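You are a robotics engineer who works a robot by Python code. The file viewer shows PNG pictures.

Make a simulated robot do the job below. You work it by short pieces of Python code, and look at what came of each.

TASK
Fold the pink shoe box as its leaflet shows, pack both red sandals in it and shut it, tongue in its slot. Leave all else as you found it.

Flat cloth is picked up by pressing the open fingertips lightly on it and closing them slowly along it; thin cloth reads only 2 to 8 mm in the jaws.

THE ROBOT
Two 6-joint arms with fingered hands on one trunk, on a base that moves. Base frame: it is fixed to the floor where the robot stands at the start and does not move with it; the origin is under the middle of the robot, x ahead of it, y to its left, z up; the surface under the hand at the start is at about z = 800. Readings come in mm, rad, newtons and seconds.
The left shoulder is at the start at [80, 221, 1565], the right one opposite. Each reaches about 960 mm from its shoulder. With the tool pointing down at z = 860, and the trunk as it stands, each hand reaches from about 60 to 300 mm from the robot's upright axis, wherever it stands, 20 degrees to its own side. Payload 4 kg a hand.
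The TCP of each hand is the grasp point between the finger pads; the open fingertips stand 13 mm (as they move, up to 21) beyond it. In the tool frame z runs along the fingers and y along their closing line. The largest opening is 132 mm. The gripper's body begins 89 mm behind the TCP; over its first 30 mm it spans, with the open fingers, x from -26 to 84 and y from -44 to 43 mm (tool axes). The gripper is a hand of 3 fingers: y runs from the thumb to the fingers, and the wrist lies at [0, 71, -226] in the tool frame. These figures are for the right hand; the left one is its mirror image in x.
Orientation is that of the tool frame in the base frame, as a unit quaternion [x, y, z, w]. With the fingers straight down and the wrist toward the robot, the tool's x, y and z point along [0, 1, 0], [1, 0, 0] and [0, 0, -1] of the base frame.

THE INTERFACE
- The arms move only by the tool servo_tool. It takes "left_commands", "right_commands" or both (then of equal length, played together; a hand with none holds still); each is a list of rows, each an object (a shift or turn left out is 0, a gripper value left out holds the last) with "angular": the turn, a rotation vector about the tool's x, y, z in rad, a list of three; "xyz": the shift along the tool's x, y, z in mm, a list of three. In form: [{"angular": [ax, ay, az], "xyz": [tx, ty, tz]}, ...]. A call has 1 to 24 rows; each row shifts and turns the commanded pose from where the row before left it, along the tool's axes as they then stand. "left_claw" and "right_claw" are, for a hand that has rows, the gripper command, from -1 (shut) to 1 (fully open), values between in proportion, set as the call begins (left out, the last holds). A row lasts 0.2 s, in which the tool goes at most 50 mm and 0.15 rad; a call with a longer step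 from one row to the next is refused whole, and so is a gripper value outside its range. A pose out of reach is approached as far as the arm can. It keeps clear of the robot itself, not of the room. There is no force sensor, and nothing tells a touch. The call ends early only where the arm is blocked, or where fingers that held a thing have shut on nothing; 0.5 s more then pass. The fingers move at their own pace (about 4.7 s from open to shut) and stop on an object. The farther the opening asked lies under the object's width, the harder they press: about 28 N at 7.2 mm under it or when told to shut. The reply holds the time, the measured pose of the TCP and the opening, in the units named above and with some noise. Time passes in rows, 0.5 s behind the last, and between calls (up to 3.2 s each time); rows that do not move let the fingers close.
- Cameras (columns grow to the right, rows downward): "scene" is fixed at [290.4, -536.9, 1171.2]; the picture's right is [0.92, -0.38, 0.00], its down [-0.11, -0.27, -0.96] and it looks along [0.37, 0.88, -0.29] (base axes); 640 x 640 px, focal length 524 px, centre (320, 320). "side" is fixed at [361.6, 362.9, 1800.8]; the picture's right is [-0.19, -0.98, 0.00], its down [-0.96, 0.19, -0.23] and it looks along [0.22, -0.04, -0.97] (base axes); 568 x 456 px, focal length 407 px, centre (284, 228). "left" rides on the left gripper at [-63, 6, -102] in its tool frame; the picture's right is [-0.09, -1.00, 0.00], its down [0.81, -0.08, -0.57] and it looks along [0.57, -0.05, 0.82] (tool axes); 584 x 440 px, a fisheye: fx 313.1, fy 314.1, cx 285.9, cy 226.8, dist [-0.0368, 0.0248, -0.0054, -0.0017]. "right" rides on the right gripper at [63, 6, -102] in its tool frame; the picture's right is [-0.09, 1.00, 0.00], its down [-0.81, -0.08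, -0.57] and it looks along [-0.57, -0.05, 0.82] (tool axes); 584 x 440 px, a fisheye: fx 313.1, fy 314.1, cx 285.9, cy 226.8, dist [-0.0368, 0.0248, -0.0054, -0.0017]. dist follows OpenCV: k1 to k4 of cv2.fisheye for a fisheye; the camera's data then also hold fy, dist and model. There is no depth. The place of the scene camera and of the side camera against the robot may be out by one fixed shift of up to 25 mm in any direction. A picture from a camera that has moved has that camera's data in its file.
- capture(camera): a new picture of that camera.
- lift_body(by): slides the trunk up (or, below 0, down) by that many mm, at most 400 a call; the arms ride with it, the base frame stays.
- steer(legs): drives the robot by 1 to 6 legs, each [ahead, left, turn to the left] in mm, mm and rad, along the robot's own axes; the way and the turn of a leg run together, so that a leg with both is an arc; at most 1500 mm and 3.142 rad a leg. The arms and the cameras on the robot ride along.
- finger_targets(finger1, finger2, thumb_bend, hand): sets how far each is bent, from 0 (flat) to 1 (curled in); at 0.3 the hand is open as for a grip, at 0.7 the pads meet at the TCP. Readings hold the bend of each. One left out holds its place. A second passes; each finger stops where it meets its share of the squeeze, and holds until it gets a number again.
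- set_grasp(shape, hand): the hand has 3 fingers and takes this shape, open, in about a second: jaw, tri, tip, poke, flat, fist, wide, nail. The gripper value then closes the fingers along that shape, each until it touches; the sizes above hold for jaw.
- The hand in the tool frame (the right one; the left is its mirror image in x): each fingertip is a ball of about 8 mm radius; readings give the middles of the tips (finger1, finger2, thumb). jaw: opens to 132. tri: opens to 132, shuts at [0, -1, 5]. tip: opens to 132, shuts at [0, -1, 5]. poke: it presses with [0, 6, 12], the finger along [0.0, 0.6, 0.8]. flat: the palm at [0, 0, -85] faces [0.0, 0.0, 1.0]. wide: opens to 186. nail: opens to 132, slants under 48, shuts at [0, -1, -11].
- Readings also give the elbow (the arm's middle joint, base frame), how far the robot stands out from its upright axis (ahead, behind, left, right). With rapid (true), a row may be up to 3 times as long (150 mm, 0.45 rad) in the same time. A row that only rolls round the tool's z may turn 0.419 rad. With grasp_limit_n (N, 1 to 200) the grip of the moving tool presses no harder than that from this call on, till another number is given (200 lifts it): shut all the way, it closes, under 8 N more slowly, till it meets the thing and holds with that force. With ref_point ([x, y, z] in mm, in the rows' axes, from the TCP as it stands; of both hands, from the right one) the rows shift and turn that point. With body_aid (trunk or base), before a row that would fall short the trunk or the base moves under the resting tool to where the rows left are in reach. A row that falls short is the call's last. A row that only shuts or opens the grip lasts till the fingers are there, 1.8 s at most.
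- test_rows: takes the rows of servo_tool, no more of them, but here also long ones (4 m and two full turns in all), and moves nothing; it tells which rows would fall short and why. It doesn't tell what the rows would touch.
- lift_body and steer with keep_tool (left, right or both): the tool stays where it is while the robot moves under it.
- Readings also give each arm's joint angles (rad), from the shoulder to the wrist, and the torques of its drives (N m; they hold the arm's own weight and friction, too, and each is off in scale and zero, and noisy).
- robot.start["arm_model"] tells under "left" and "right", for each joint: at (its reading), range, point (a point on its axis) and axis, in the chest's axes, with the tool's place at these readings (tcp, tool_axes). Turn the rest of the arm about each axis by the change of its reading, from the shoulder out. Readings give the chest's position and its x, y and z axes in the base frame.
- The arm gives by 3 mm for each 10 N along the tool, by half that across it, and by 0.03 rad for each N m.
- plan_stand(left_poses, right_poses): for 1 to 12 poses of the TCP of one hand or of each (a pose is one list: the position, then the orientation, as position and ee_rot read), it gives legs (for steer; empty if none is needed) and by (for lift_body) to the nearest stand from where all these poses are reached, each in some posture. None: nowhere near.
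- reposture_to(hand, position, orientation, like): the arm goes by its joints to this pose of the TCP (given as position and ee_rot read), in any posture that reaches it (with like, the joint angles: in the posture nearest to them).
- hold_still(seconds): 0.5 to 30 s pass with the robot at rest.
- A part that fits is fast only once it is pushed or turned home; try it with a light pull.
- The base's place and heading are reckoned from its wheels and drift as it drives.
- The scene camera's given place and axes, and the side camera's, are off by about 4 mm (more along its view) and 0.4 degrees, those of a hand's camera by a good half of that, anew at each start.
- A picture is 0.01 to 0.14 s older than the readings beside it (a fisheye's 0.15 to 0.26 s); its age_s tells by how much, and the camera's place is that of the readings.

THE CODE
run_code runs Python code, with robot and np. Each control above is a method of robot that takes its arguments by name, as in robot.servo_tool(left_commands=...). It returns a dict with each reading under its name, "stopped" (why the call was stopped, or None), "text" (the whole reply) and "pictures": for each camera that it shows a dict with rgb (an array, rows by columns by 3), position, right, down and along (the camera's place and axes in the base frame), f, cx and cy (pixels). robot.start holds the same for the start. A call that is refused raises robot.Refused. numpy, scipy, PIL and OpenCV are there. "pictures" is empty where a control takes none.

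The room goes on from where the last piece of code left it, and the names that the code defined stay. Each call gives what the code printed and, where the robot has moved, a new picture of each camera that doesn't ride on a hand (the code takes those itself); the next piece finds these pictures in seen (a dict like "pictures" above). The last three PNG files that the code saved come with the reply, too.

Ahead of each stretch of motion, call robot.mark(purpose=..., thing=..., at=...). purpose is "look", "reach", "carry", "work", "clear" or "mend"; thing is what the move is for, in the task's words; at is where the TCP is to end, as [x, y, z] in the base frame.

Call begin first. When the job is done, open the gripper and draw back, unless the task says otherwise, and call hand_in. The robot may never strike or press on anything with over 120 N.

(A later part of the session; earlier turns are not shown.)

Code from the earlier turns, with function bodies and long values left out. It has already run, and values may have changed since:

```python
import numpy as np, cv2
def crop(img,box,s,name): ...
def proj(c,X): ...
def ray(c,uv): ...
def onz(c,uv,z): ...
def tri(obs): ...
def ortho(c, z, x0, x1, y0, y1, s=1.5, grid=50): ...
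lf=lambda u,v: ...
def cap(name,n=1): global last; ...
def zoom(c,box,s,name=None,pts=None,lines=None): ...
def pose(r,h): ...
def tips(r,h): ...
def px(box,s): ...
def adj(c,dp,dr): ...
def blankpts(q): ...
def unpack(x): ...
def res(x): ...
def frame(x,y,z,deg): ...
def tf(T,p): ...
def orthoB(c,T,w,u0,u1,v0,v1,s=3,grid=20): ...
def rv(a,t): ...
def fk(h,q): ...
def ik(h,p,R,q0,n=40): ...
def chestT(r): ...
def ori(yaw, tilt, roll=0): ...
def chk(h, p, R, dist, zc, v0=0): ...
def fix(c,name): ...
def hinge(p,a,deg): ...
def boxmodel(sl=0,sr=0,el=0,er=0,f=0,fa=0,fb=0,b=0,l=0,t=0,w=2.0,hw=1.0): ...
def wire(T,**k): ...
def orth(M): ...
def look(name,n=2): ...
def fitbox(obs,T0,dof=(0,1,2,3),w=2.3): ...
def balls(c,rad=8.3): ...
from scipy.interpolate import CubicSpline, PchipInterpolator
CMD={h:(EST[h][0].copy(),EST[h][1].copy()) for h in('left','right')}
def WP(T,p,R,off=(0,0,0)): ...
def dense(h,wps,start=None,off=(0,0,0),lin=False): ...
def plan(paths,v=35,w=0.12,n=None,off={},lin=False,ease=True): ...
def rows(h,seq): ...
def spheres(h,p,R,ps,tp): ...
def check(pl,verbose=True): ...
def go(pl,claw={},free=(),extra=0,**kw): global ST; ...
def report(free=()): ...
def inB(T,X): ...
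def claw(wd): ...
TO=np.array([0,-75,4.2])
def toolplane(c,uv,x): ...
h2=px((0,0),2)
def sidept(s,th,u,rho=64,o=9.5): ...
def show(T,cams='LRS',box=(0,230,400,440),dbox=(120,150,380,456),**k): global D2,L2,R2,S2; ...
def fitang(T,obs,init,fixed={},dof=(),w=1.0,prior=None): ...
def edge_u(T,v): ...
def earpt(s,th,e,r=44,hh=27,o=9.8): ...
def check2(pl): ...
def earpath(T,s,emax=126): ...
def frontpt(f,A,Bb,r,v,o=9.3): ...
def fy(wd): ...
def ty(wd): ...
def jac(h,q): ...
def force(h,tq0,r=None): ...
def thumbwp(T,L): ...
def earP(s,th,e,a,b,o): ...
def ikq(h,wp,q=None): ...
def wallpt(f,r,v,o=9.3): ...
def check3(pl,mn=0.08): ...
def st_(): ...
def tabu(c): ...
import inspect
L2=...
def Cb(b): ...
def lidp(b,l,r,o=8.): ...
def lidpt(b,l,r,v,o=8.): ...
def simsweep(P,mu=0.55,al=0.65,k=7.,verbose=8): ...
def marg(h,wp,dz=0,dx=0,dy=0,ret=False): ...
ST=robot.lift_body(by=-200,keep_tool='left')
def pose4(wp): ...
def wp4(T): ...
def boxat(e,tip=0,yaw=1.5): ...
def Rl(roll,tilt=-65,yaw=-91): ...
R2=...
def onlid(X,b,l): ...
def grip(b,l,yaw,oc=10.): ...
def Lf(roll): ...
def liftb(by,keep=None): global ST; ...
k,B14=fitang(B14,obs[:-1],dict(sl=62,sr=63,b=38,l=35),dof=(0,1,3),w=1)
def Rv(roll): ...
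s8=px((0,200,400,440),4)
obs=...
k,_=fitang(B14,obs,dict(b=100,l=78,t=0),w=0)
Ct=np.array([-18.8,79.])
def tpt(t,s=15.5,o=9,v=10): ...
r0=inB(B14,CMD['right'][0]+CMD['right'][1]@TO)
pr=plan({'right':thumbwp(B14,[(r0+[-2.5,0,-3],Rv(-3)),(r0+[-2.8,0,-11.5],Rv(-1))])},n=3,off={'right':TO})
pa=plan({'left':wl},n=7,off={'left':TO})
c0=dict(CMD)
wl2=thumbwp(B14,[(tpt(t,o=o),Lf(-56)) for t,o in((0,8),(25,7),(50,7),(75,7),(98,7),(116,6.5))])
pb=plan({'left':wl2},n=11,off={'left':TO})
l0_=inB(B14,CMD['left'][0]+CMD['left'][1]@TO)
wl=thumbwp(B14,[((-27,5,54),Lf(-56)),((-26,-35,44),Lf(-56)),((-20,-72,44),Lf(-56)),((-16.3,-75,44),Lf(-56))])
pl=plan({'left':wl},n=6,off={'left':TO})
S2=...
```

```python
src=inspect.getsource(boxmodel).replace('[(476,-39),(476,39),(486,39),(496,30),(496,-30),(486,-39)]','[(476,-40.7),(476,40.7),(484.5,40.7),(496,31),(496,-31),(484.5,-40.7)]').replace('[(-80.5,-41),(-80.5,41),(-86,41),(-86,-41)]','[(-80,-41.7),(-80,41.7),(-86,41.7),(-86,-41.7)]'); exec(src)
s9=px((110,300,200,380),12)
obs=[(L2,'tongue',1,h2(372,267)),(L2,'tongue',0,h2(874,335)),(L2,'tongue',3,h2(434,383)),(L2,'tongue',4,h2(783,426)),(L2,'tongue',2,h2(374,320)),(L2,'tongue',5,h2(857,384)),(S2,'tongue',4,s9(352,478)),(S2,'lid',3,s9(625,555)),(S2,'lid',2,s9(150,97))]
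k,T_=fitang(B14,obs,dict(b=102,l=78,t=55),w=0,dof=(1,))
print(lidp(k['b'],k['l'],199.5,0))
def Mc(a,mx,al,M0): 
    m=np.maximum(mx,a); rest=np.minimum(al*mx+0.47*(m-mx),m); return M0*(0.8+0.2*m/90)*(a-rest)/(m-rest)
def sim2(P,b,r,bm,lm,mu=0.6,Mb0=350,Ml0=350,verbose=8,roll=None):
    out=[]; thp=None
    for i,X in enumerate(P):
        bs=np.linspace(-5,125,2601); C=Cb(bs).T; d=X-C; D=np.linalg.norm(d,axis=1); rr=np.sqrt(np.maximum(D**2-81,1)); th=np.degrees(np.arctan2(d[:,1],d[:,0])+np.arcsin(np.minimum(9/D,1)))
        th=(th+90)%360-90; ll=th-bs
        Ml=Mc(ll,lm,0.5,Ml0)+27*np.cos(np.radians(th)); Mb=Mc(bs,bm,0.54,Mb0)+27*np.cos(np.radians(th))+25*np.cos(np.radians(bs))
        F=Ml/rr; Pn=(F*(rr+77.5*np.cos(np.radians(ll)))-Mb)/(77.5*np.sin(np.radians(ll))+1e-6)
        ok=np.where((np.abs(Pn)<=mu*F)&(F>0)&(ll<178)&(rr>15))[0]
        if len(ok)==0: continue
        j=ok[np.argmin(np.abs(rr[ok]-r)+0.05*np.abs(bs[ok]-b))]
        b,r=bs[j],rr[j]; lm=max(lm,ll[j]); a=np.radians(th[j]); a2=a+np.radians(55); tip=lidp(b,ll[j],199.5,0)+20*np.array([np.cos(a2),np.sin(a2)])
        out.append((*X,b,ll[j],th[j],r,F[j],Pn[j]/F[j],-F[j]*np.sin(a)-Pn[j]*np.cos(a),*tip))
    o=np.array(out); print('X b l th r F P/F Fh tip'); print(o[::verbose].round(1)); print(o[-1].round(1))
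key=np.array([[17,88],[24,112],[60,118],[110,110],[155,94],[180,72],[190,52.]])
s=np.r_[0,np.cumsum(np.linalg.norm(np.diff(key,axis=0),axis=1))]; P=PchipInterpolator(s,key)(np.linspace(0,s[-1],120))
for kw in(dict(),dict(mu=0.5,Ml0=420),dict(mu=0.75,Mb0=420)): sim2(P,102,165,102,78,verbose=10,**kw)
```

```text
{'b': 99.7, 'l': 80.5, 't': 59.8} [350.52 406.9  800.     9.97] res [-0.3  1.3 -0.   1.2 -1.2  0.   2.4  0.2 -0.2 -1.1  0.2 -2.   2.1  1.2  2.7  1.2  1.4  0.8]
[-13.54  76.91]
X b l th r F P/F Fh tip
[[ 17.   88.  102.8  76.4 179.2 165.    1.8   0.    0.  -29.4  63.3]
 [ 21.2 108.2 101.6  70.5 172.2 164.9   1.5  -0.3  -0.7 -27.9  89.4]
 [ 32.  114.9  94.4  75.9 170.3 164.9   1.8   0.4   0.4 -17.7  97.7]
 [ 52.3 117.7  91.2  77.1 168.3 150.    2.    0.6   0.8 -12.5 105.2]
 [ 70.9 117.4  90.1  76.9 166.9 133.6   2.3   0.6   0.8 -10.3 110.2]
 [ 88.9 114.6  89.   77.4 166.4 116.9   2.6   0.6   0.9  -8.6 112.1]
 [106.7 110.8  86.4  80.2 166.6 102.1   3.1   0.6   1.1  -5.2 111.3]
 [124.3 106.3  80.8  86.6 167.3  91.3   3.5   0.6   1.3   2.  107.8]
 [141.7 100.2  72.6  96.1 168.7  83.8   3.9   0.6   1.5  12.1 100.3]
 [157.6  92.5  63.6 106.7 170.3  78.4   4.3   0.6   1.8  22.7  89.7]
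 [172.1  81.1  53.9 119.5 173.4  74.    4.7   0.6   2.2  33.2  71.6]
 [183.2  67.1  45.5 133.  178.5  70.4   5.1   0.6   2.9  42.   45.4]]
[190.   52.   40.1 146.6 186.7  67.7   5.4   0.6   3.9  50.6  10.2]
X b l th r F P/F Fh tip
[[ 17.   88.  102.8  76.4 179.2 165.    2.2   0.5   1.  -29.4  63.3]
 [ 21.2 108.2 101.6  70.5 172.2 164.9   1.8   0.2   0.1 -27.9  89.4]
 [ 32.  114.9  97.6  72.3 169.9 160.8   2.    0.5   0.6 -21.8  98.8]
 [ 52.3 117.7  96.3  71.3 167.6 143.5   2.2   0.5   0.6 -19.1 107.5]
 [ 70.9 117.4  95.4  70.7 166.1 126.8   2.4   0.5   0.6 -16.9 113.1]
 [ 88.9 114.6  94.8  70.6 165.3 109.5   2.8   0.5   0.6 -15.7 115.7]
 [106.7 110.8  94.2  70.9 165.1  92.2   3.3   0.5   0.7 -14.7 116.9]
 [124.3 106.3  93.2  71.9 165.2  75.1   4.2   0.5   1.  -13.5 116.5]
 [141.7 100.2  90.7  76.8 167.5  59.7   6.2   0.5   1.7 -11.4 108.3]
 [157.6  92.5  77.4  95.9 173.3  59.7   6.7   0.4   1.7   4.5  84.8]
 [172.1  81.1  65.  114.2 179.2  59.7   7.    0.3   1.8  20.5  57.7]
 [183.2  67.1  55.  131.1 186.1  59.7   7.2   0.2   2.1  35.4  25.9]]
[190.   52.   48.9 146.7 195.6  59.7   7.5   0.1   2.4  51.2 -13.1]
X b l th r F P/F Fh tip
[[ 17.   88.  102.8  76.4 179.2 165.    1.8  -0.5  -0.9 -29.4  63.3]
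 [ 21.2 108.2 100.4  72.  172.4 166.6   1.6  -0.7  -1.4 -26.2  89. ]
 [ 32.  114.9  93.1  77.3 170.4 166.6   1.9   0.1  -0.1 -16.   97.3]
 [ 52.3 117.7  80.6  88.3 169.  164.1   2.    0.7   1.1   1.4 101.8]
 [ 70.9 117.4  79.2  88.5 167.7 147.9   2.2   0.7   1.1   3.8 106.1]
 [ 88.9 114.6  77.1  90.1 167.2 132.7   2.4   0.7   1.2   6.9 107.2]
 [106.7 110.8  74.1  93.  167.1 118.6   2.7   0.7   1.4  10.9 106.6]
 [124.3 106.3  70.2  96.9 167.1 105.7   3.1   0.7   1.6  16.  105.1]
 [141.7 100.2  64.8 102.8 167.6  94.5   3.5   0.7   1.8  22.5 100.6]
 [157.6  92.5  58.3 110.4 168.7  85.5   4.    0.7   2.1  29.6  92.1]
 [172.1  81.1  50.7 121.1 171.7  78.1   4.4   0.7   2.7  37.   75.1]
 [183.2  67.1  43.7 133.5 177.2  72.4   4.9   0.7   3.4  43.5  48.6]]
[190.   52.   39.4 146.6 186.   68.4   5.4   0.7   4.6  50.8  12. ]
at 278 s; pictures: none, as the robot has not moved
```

```python
key=np.array([[17,88],[26,114],[65,126],[120,119],[163,104],[186,85],[197,63.]])
s=np.r_[0,np.cumsum(np.linalg.norm(np.diff(key,axis=0),axis=1))]; P=PchipInterpolator(s,key)(np.linspace(0,s[-1],120))
for kw in(dict(),dict(mu=0.5,Ml0=420),dict(mu=0.75,Mb0=420)): sim2(P,102,165,102,78,verbose=17,**kw)
wr=thumbwp(B14,[((u,72,w),Rv(ro)) for (u,w),ro in zip(key[:6],(-1,0,2,6,10,13))])
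pl=plan({'right':wr},n=13,off={'right':TO})
if check3(pl,0.1)>0:
    robot.mark(purpose='work',thing='shoe box lid: over-bend its crease',at=wr[-1][0].tolist())
    go(pl); print(inB(B14,tips(ST,'right')).round(1)); show(None,'LRS',box=(0,200,400,440))
```

```text
X b l th r F P/F Fh tip
[[ 17.   88.  102.8  76.4 179.2 165.    1.8   0.    0.  -29.4  63.3]
 [ 28.5 116.   97.2  72.6 169.8 165.    1.6   0.1  -0.1 -21.2  99.2]
 [ 60.5 125.8  89.8  74.9 164.7 146.4   2.    0.6   0.6  -8.5 118.4]
 [ 92.4 123.8  87.8  74.1 161.9 118.3   2.4   0.6   0.6  -3.6 128.5]
 [124.  118.2  85.4  74.2 159.5  90.1   3.1   0.6   0.7   1.9 136.6]
 [154.7 108.   77.2  83.2 160.4  68.6   4.7   0.6   1.   12.  131.9]
 [181.3  90.4  54.6 110.3 164.9  67.3   5.    0.6   1.6  36.  103.5]
 [197.   63.   38.1 137.2 175.3  64.    5.6   0.6   2.9  48.4  49.8]]
[197.   63.   38.1 137.2 175.3  64.    5.6   0.6   2.9  48.4  49.8]
X b l th r F P/F Fh tip
[[ 17.   88.  102.8  76.4 179.2 165.    2.2   0.5   1.  -29.4  63.3]
 [ 28.5 116.   97.6  72.1 169.7 164.5   1.9   0.5   0.6 -21.8  99.4]
 [ 60.5 125.8  94.6  69.4 163.9 140.3   2.1   0.5   0.4 -14.4 121. ]
 [ 92.4 123.8  92.8  68.  160.8 112.1   2.5   0.5   0.4  -9.3 132.4]
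 [124.  118.2  91.1  66.7 157.8  83.1   3.2   0.5   0.3  -4.  142.9]
 [154.7 108.   89.7  66.5 156.2  52.8   5.    0.5   0.3  -0.3 148.5]
 [181.3  90.4  73.2  98.1 171.3  41.9   9.6   0.2   0.8  10.3  90.8]
 [197.   63.   58.4 139.1 197.4  41.9  10.5  -0.4  -0.4  43.3 -11.9]]
[197.   63.   58.4 139.1 197.4  41.9  10.5  -0.4  -0.4  43.3 -11.9]
X b l th r F P/F Fh tip
[[ 17.   88.  102.8  76.4 179.2 165.    1.8  -0.5  -0.9 -29.4  63.3]
 [ 28.5 116.   96.6  73.3 169.9 165.7   1.6  -0.4  -0.9 -20.5  99. ]
 [ 60.5 125.8  81.   84.5 165.5 157.9   2.    0.7   0.9   2.8 114.5]
 [ 92.4 123.8  78.4  84.5 162.9 130.5   2.4   0.7   1.    8.  123.1]
 [124.  118.2  74.2  86.8 161.  104.8   3.1   0.7   1.2  15.3 128.7]
 [154.7 108.   65.   95.5 160.5  84.9   3.9   0.7   1.4  27.4 126.1]
 [181.3  90.4  50.6 112.6 163.2  72.6   4.7   0.7   2.   41.4 106. ]
 [197.   63.   37.1 137.3 174.4  65.    5.5   0.7   3.6  49.3  52. ]]
[197.   63.   37.1 137.3 174.4  65.    5.5   0.7   3.6  49.3  52. ]
right n 13 margin [1.5  1.37 0.94 2.19 0.46 1.07] err 0.000 dq 0.08 end [-0.3   0.55  0.98  0.66 -1.22  1.58]
arm-arm clearance 33 at row 0 (np.int64(6), np.int64(14))
every row is in reach
left p [329.4 407.8 846.8] dev [1.1 0.9 0.5] [2. 2. 2.] w 132.1 tq [-0.16  1.9   5.69 -0.02  0.78 -0.13]
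right p [539.4 442.2 895.8] dev [0.9 0.9 5.5] [ 1. -4.  1.] w 131.7 tq [ 0.27 12.23  3.31 -0.15  0.02 -0.08]
t 281.1 chest z 1465.3
[[210.2 -74.9  93.9]
 [186.6 -78.6  90.5]
 [186.1  74.8  90.6]]
at 281 s; pictures: scene, side, a.png, b.png, c.png
```

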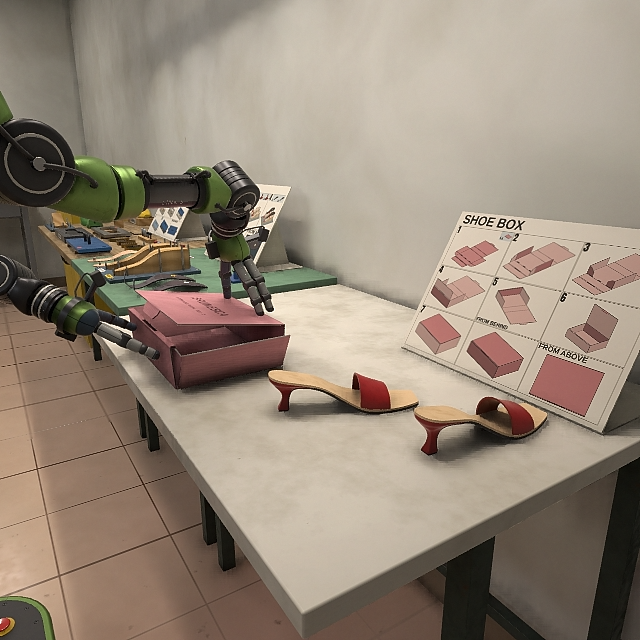

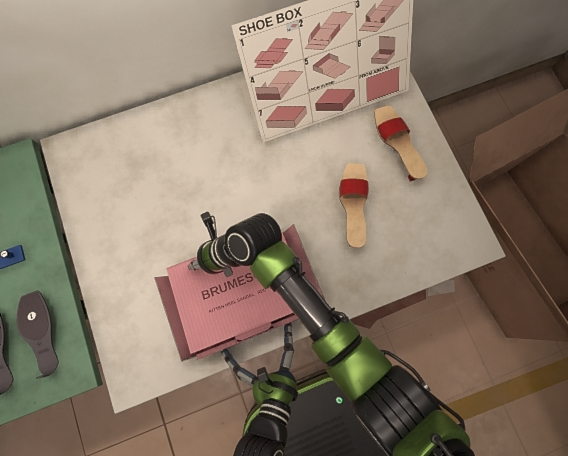

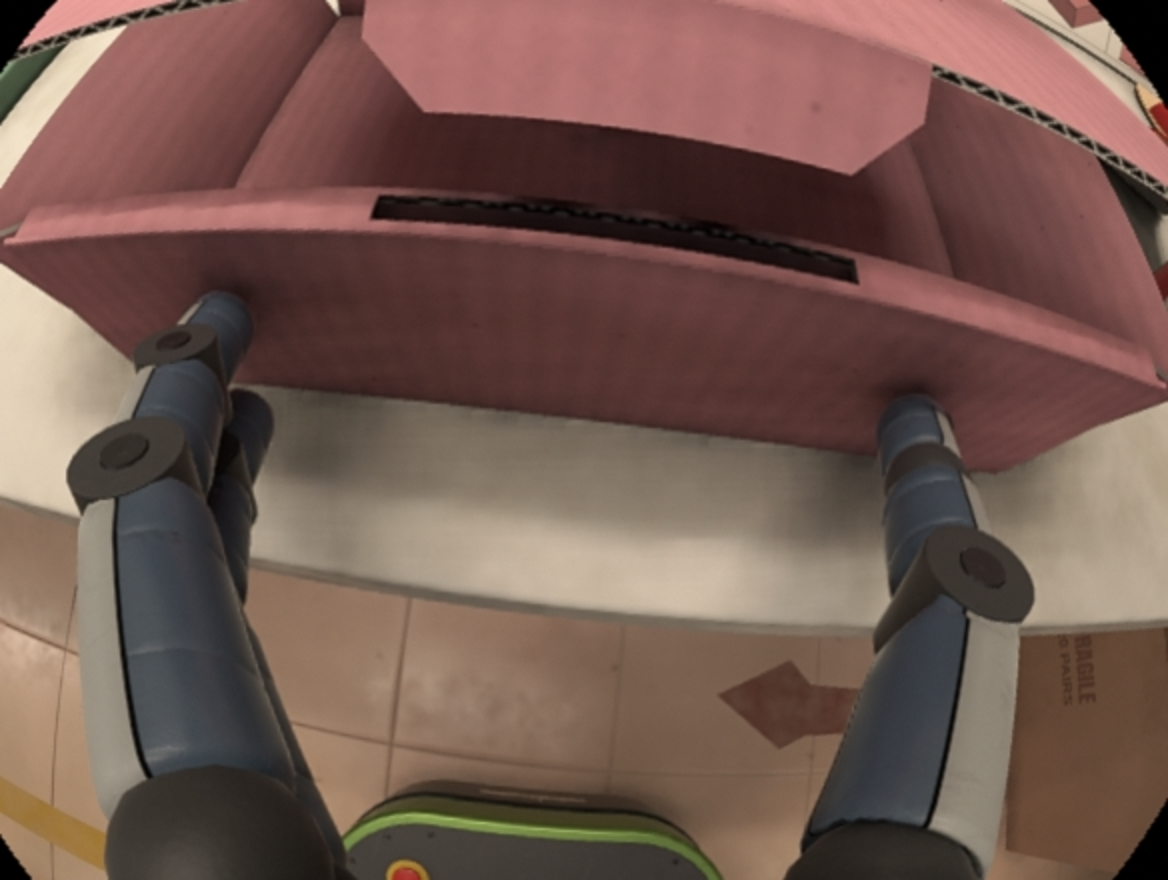

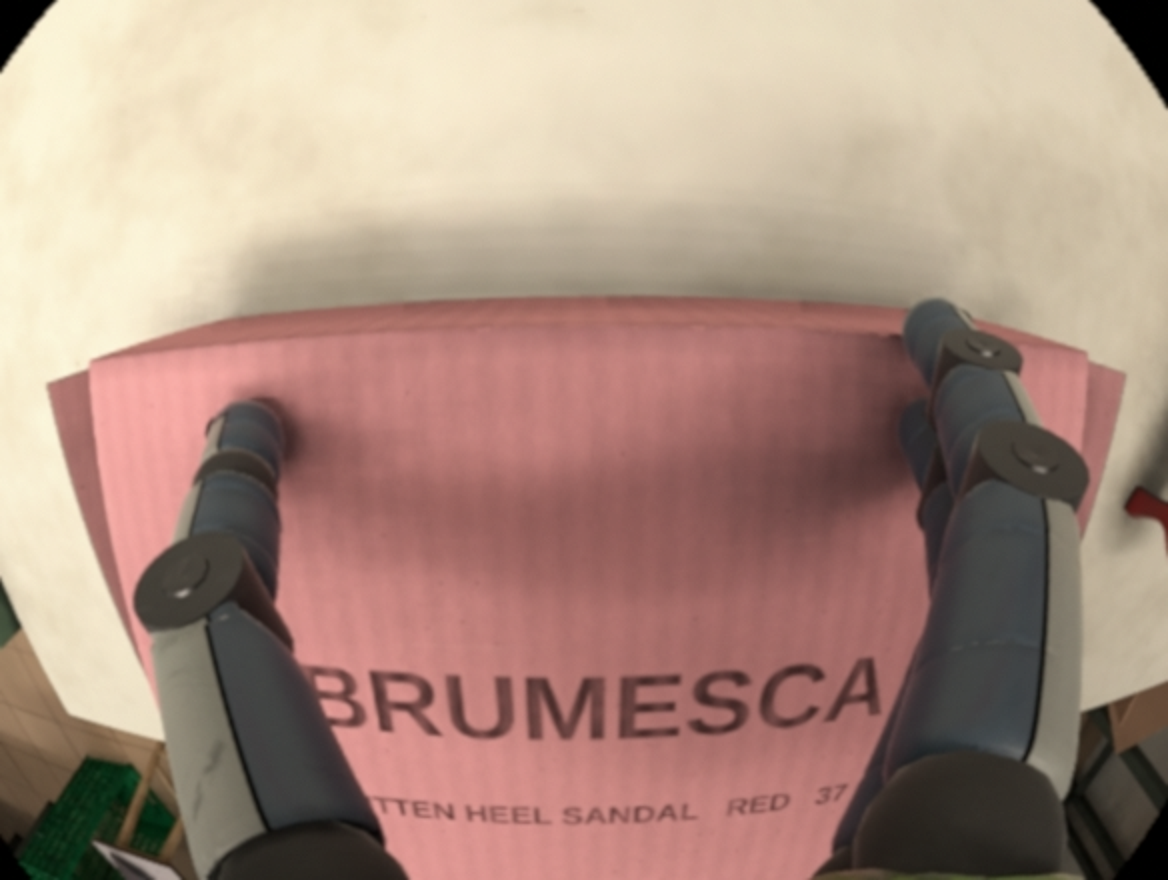

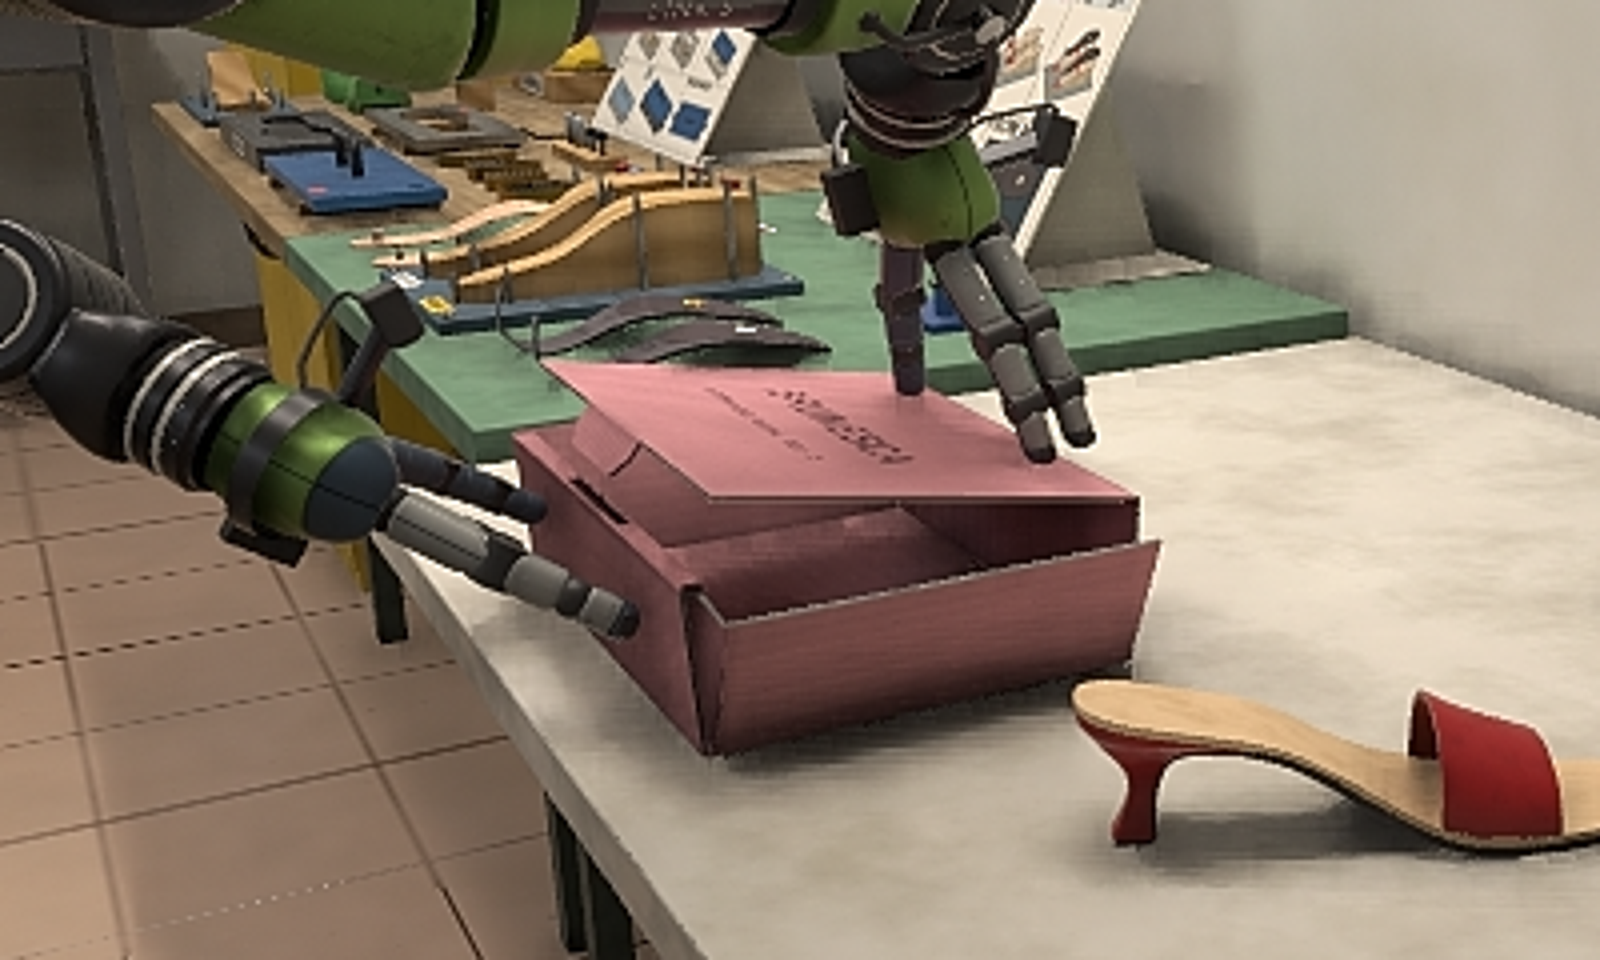

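```python
obs=[(S2,'lid',0,s8(1140,495)),(S2,'lid',3,s8(712,497)),(S2,'lid',2,s8(541,362)),(R2,'lid',1,h2(90,363)),(R2,'lid',0,h2(1087,352))]
k,_=fitang(B14,obs,dict(b=84,l=86),w=0); print(onlid(inB(B14,tips(ST,'right')),k['b'],k['l']).round(1))
wr=thumbwp(B14,[(lidpt(b,th-b,r,72,9)+[0,0,-5.3],Rv(ro)) for b,th,r,ro in((75,171,23,15),(66,176,24,17),(56,182,26,19))])
print([inB(B14,p+R@TO).round(1) for p,R in wr])
pl=plan({'right':wr},n=8,off={'right':TO})
if check3(pl,0.1)>0:
    robot.mark(purpose='work',thing='shoe box lid: over-bend its crease',at=wr[-1][0].tolist())
    go(pl); print(inB(B14,tips(ST,'right')).round(1)); show(None,'LRS',box=(0,200,400,440))
```

```text
{'b': 84.4, 'l': 86.1} [350.52 411.05 800.     9.97] res [-0.8  0.  -0.9 -0.2 -1.4  0.1 -2.8  0.3 -6.8 -1.8]
[[ -1.  -74.9  16.2]
 [ 21.8 -78.6   8.9]
 [ 22.3  74.8   8.9]]
[array([197.7,  72. ,  83. ]), array([207.2,  72. ,  77.2]), array([216.,  72.,  68.])]
right n 8 margin [1.57 1.57 0.8  2.18 0.8  1.43] err 0.000 dq 0.06 end [-0.29  0.59  0.83  0.68 -1.06  1.44]
arm-arm clearance 120 at row 7 (np.int64(2), np.int64(21))
every row is in reach
left p [329.6 407.7 846.9] dev [1.3 0.8 0.6] [2. 2. 2.] w 132.1 tq [-0.6   1.77  5.77 -0.02  0.89 -0.11]
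right p [569.2 447.5 879.4] dev [1.6 1.1 5.6] [-4. -3.  0.] w 131.3 tq [ 0.14 12.8   2.24  0.25 -0.77  0.3 ]
t 283.3 chest z 1464.6
[[240.5 -74.8  79.8]
 [217.5 -76.1  72. ]
 [218.2  73.4  73.1]]
at 283 s; pictures: scene, side, a.png, b.png, c.png
```

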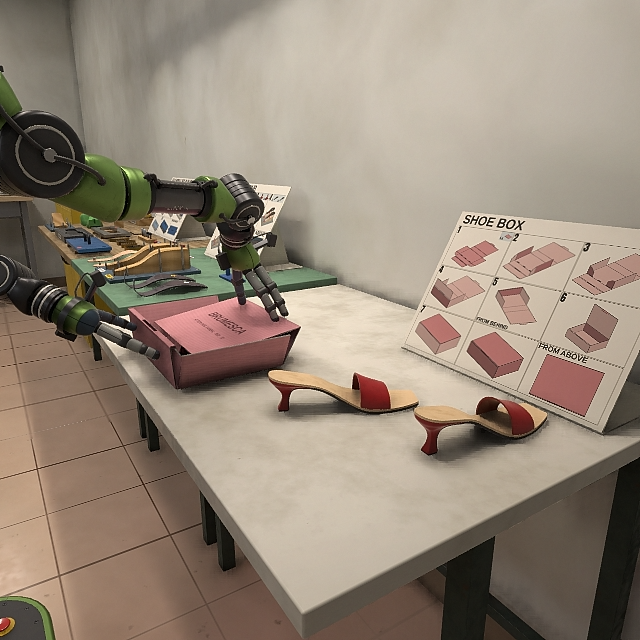

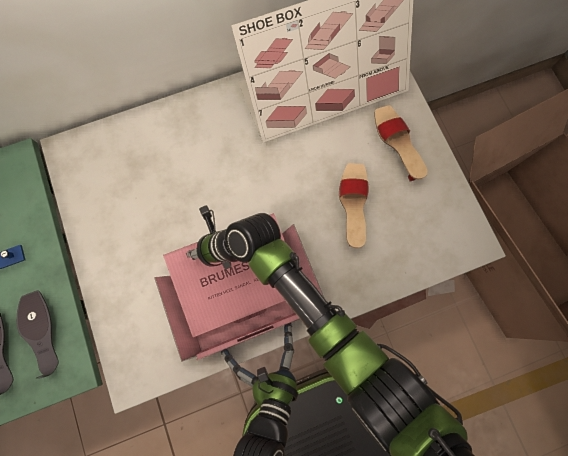

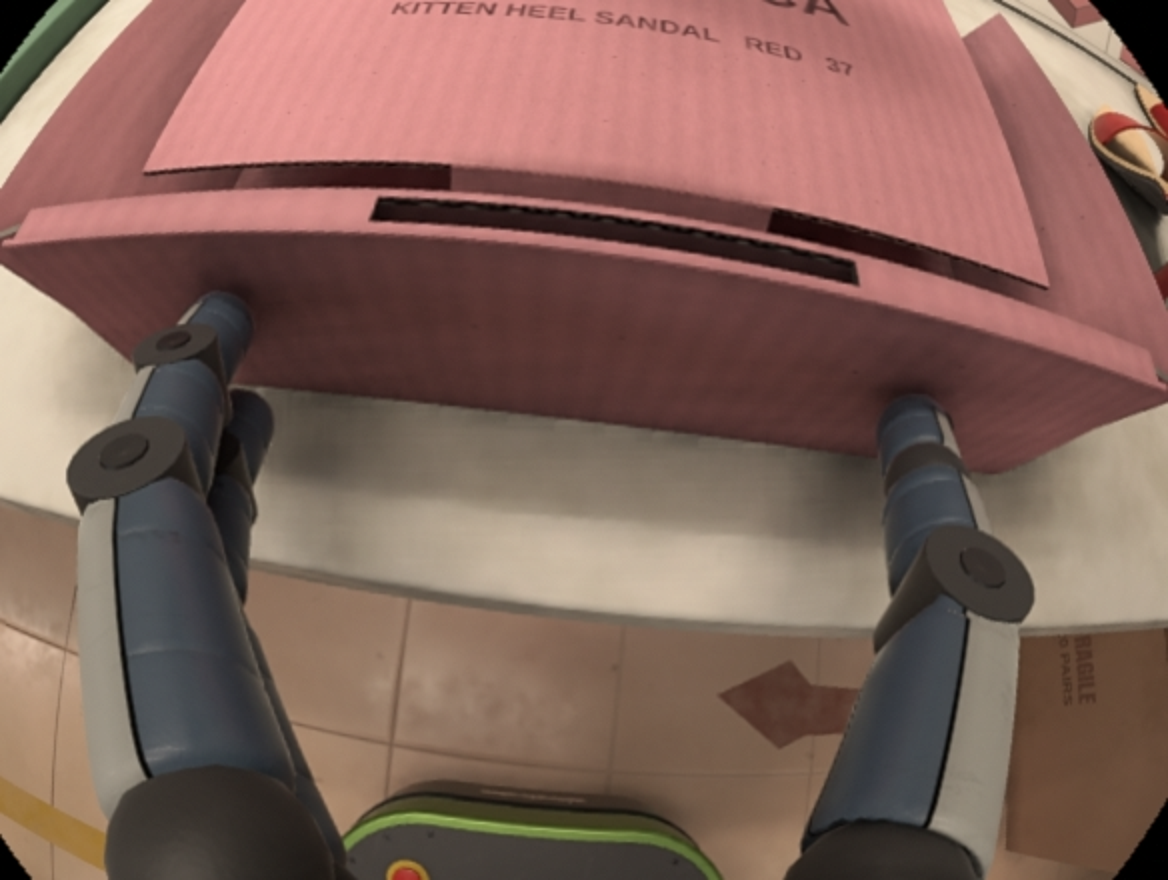

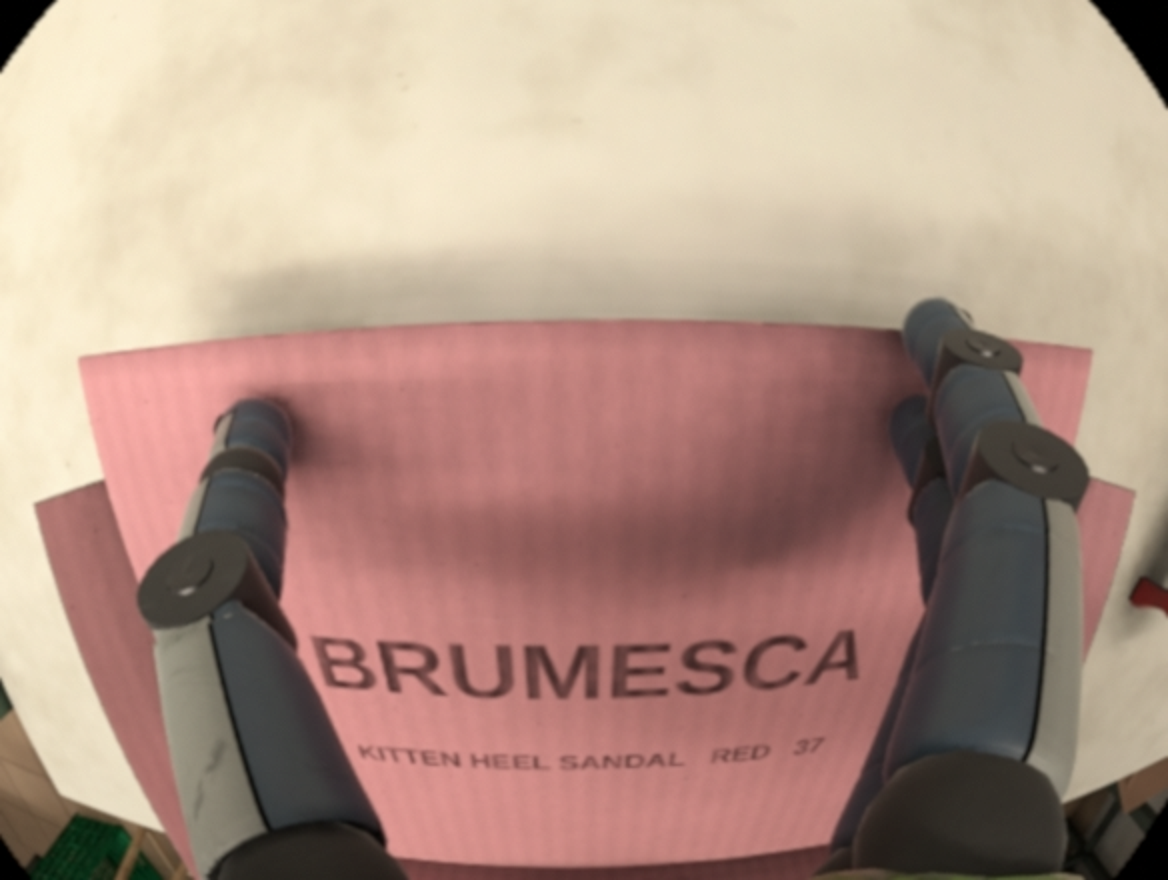

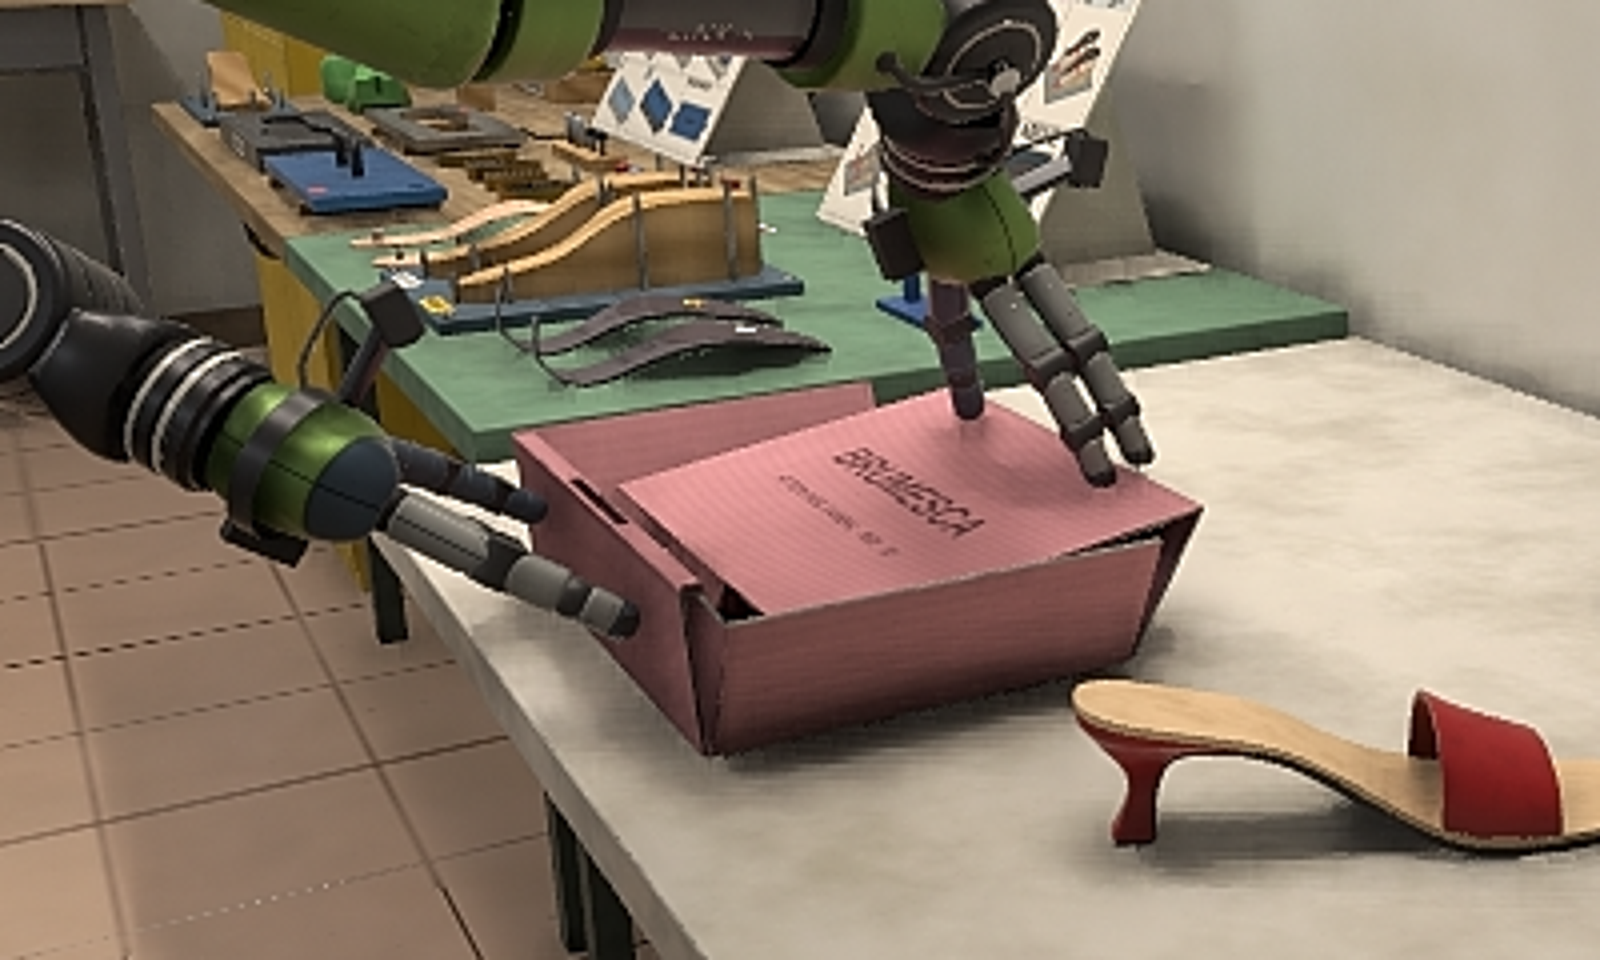

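```python
obs=[(S2,'lid',0,s8(1205,507)),(S2,'lid',2,s8(616,485)),(R2,'lid',1,h2(79,357)),(R2,'lid',0,h2(1093,350)),(L2,'lid',2,h2(143,172)),(L2,'lid',3,h2(1049,286)),(S2,'sideR',2,s8(1163,538)),(S2,'sideR',3,s8(725,626)),(S2,'front',0,s8(703,756)),(R2,'sideL',2,h2(34,504))]
k,B15=fitang(B14,obs,dict(b=60,l=126,sr=64,sl=63),w=0,dof=(0,1,3)); print(inB(B14,B15[:3,3]),onlid(inB(B15,tips(ST,'right')),k['b'],k['l']).round(1),lidp(k['b'],k['l'],199.5,0))
```

```text
{'b': 59.2, 'l': 127.1, 'sr': 65.2, 'sl': 63.9} [352.9  409.04 800.     9.7 ] res [-0.4 -0.  -0.5 -2.2  0.   0.8 -1.9 -0.6  0.6 -1.1 -0.2  1.8 -0.8  0.5  0.3 -0.1  0.2  1.   0.6 -0.7]
[ 2.   -2.39  0.  ] [[ -1.5 -71.3  12.2]
 [ 22.2 -72.6   6.9]
 [ 22.1  76.9   8. ]] [40.38 45.64]
at 283 s; pictures: none, as the robot has not moved
```

```python
r0=inB(B14,CMD['right'][0]+CMD['right'][1]@TO)
pl=plan({'right':thumbwp(B14,[(r0+[8.5,0,-7.6],Rv(22))])},n=3,off={'right':TO})
robot.mark(purpose='work',thing='shoe box lid: over-bend its crease',at=pl['right'][-1][0].tolist())
go(pl,extra=11); print(inB(B14,tips(ST,'right')).round(1)); show(None,'LS',box=(0,200,400,440))
```

```text
left p [330.  408.2 847.8] dev [1.7 1.3 1.5] [2. 2. 2.] w 132.1 tq [-0.34  2.07  6.05 -0.1   0.86 -0.07]
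right p [577.1 448.1 869.6] dev [1.5 0.3 3.2] [-4. -5. -3.] w 130.4 tq [-0.51 13.64  4.66  0.32 -0.38  0.29]
t 286.5 chest z 1464.5
[[248.1 -75.7  71.1]
 [225.6 -76.8  62. ]
 [226.7  72.7  63.1]]
at 287 s; pictures: scene, side, a.png, b.png
```

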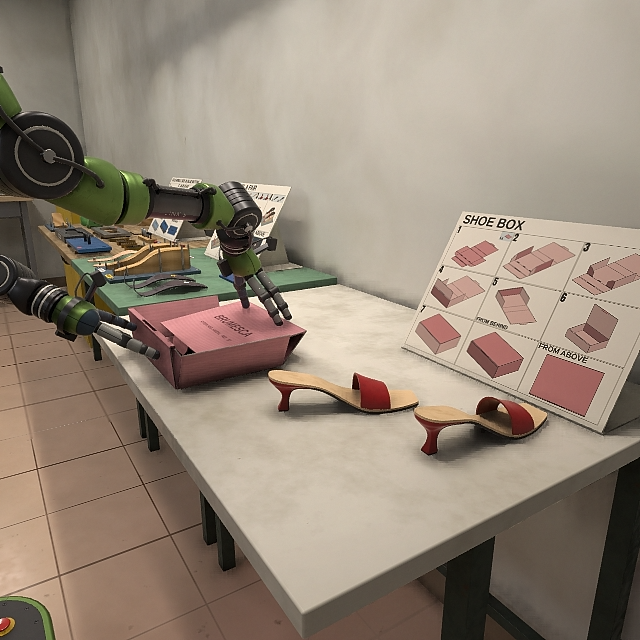

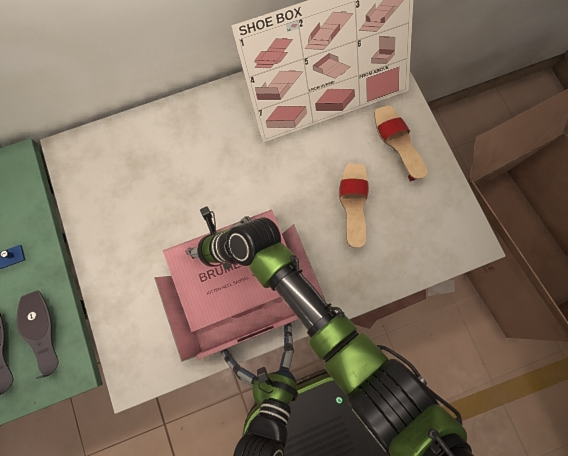

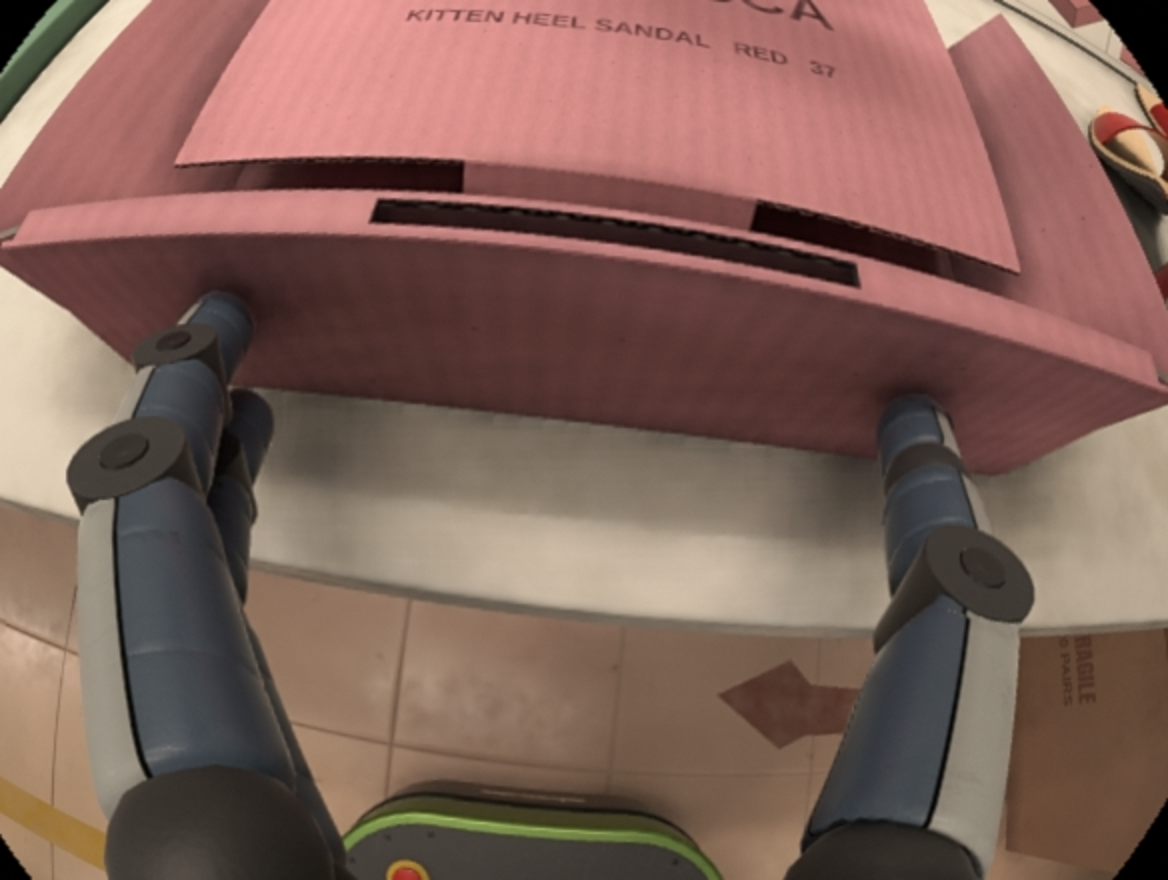

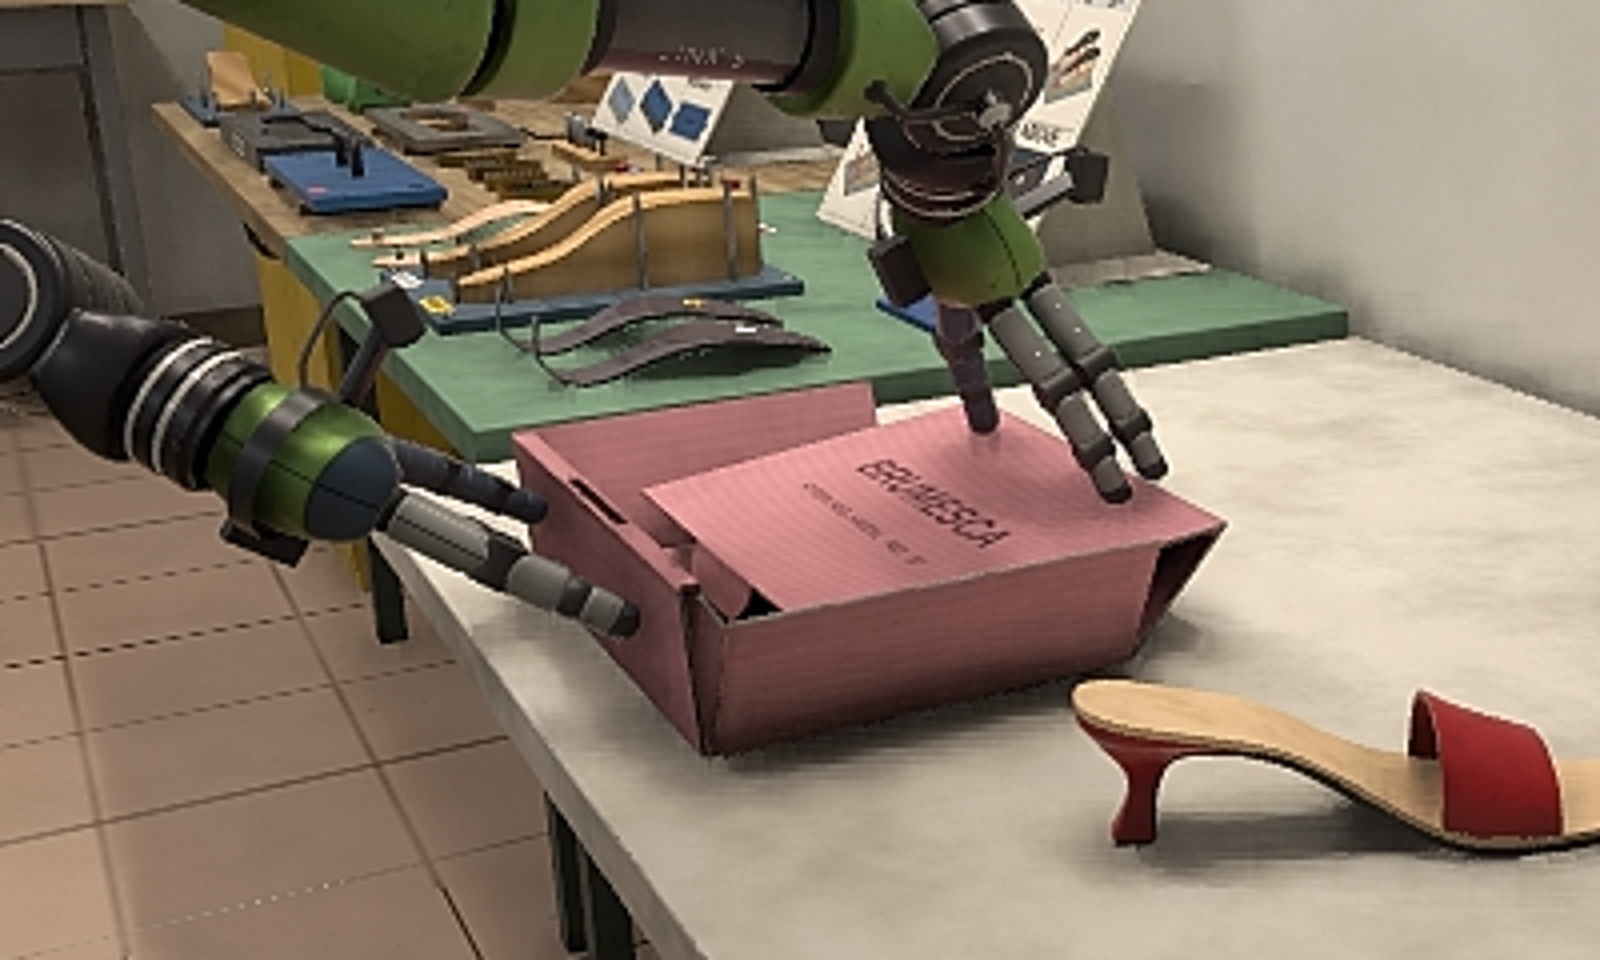

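```python
wr=thumbwp(B15,[((224,74,82),Rv(18)),((234,66,110),Rv(8)),((238,20,122),Rv(6))])
pl=plan({'right':wr},n=7,off={'right':TO})
if check3(pl,0.1)>0:
    robot.mark(purpose='clear',thing='shoe box lid',at=wr[-1][0].tolist())
    go(pl,free=('right',)); show(None,'RSD',box=(0,150,480,460),dbox=(110,120,380,410))
```

```text
right n 7 margin [1.58 1.33 0.52 2.16 0.69 1.49] err 0.000 dq 0.14 end [-0.17  0.81  0.62  0.7  -1.32  1.5 ]
arm-arm clearance 122 at row 0 (np.int64(2), np.int64(21))
every row is in reach
left p [330.2 408.1 847.6] dev [1.9 1.2 1.3] [2. 2. 2.] w 132.1 tq [-0.68  2.01  5.95 -0.15  0.89 -0.11]
right p [602.5 397.8 927.4] dev [0.8 1.8 0.6] [ 3. -1. -1.] w 132.1 tq [ 0.7  20.14  6.18  0.31  0.   -0.05]
t 288.5 chest z 1464.9
at 288 s; pictures: scene, side, a.png, b.png, c.png
```

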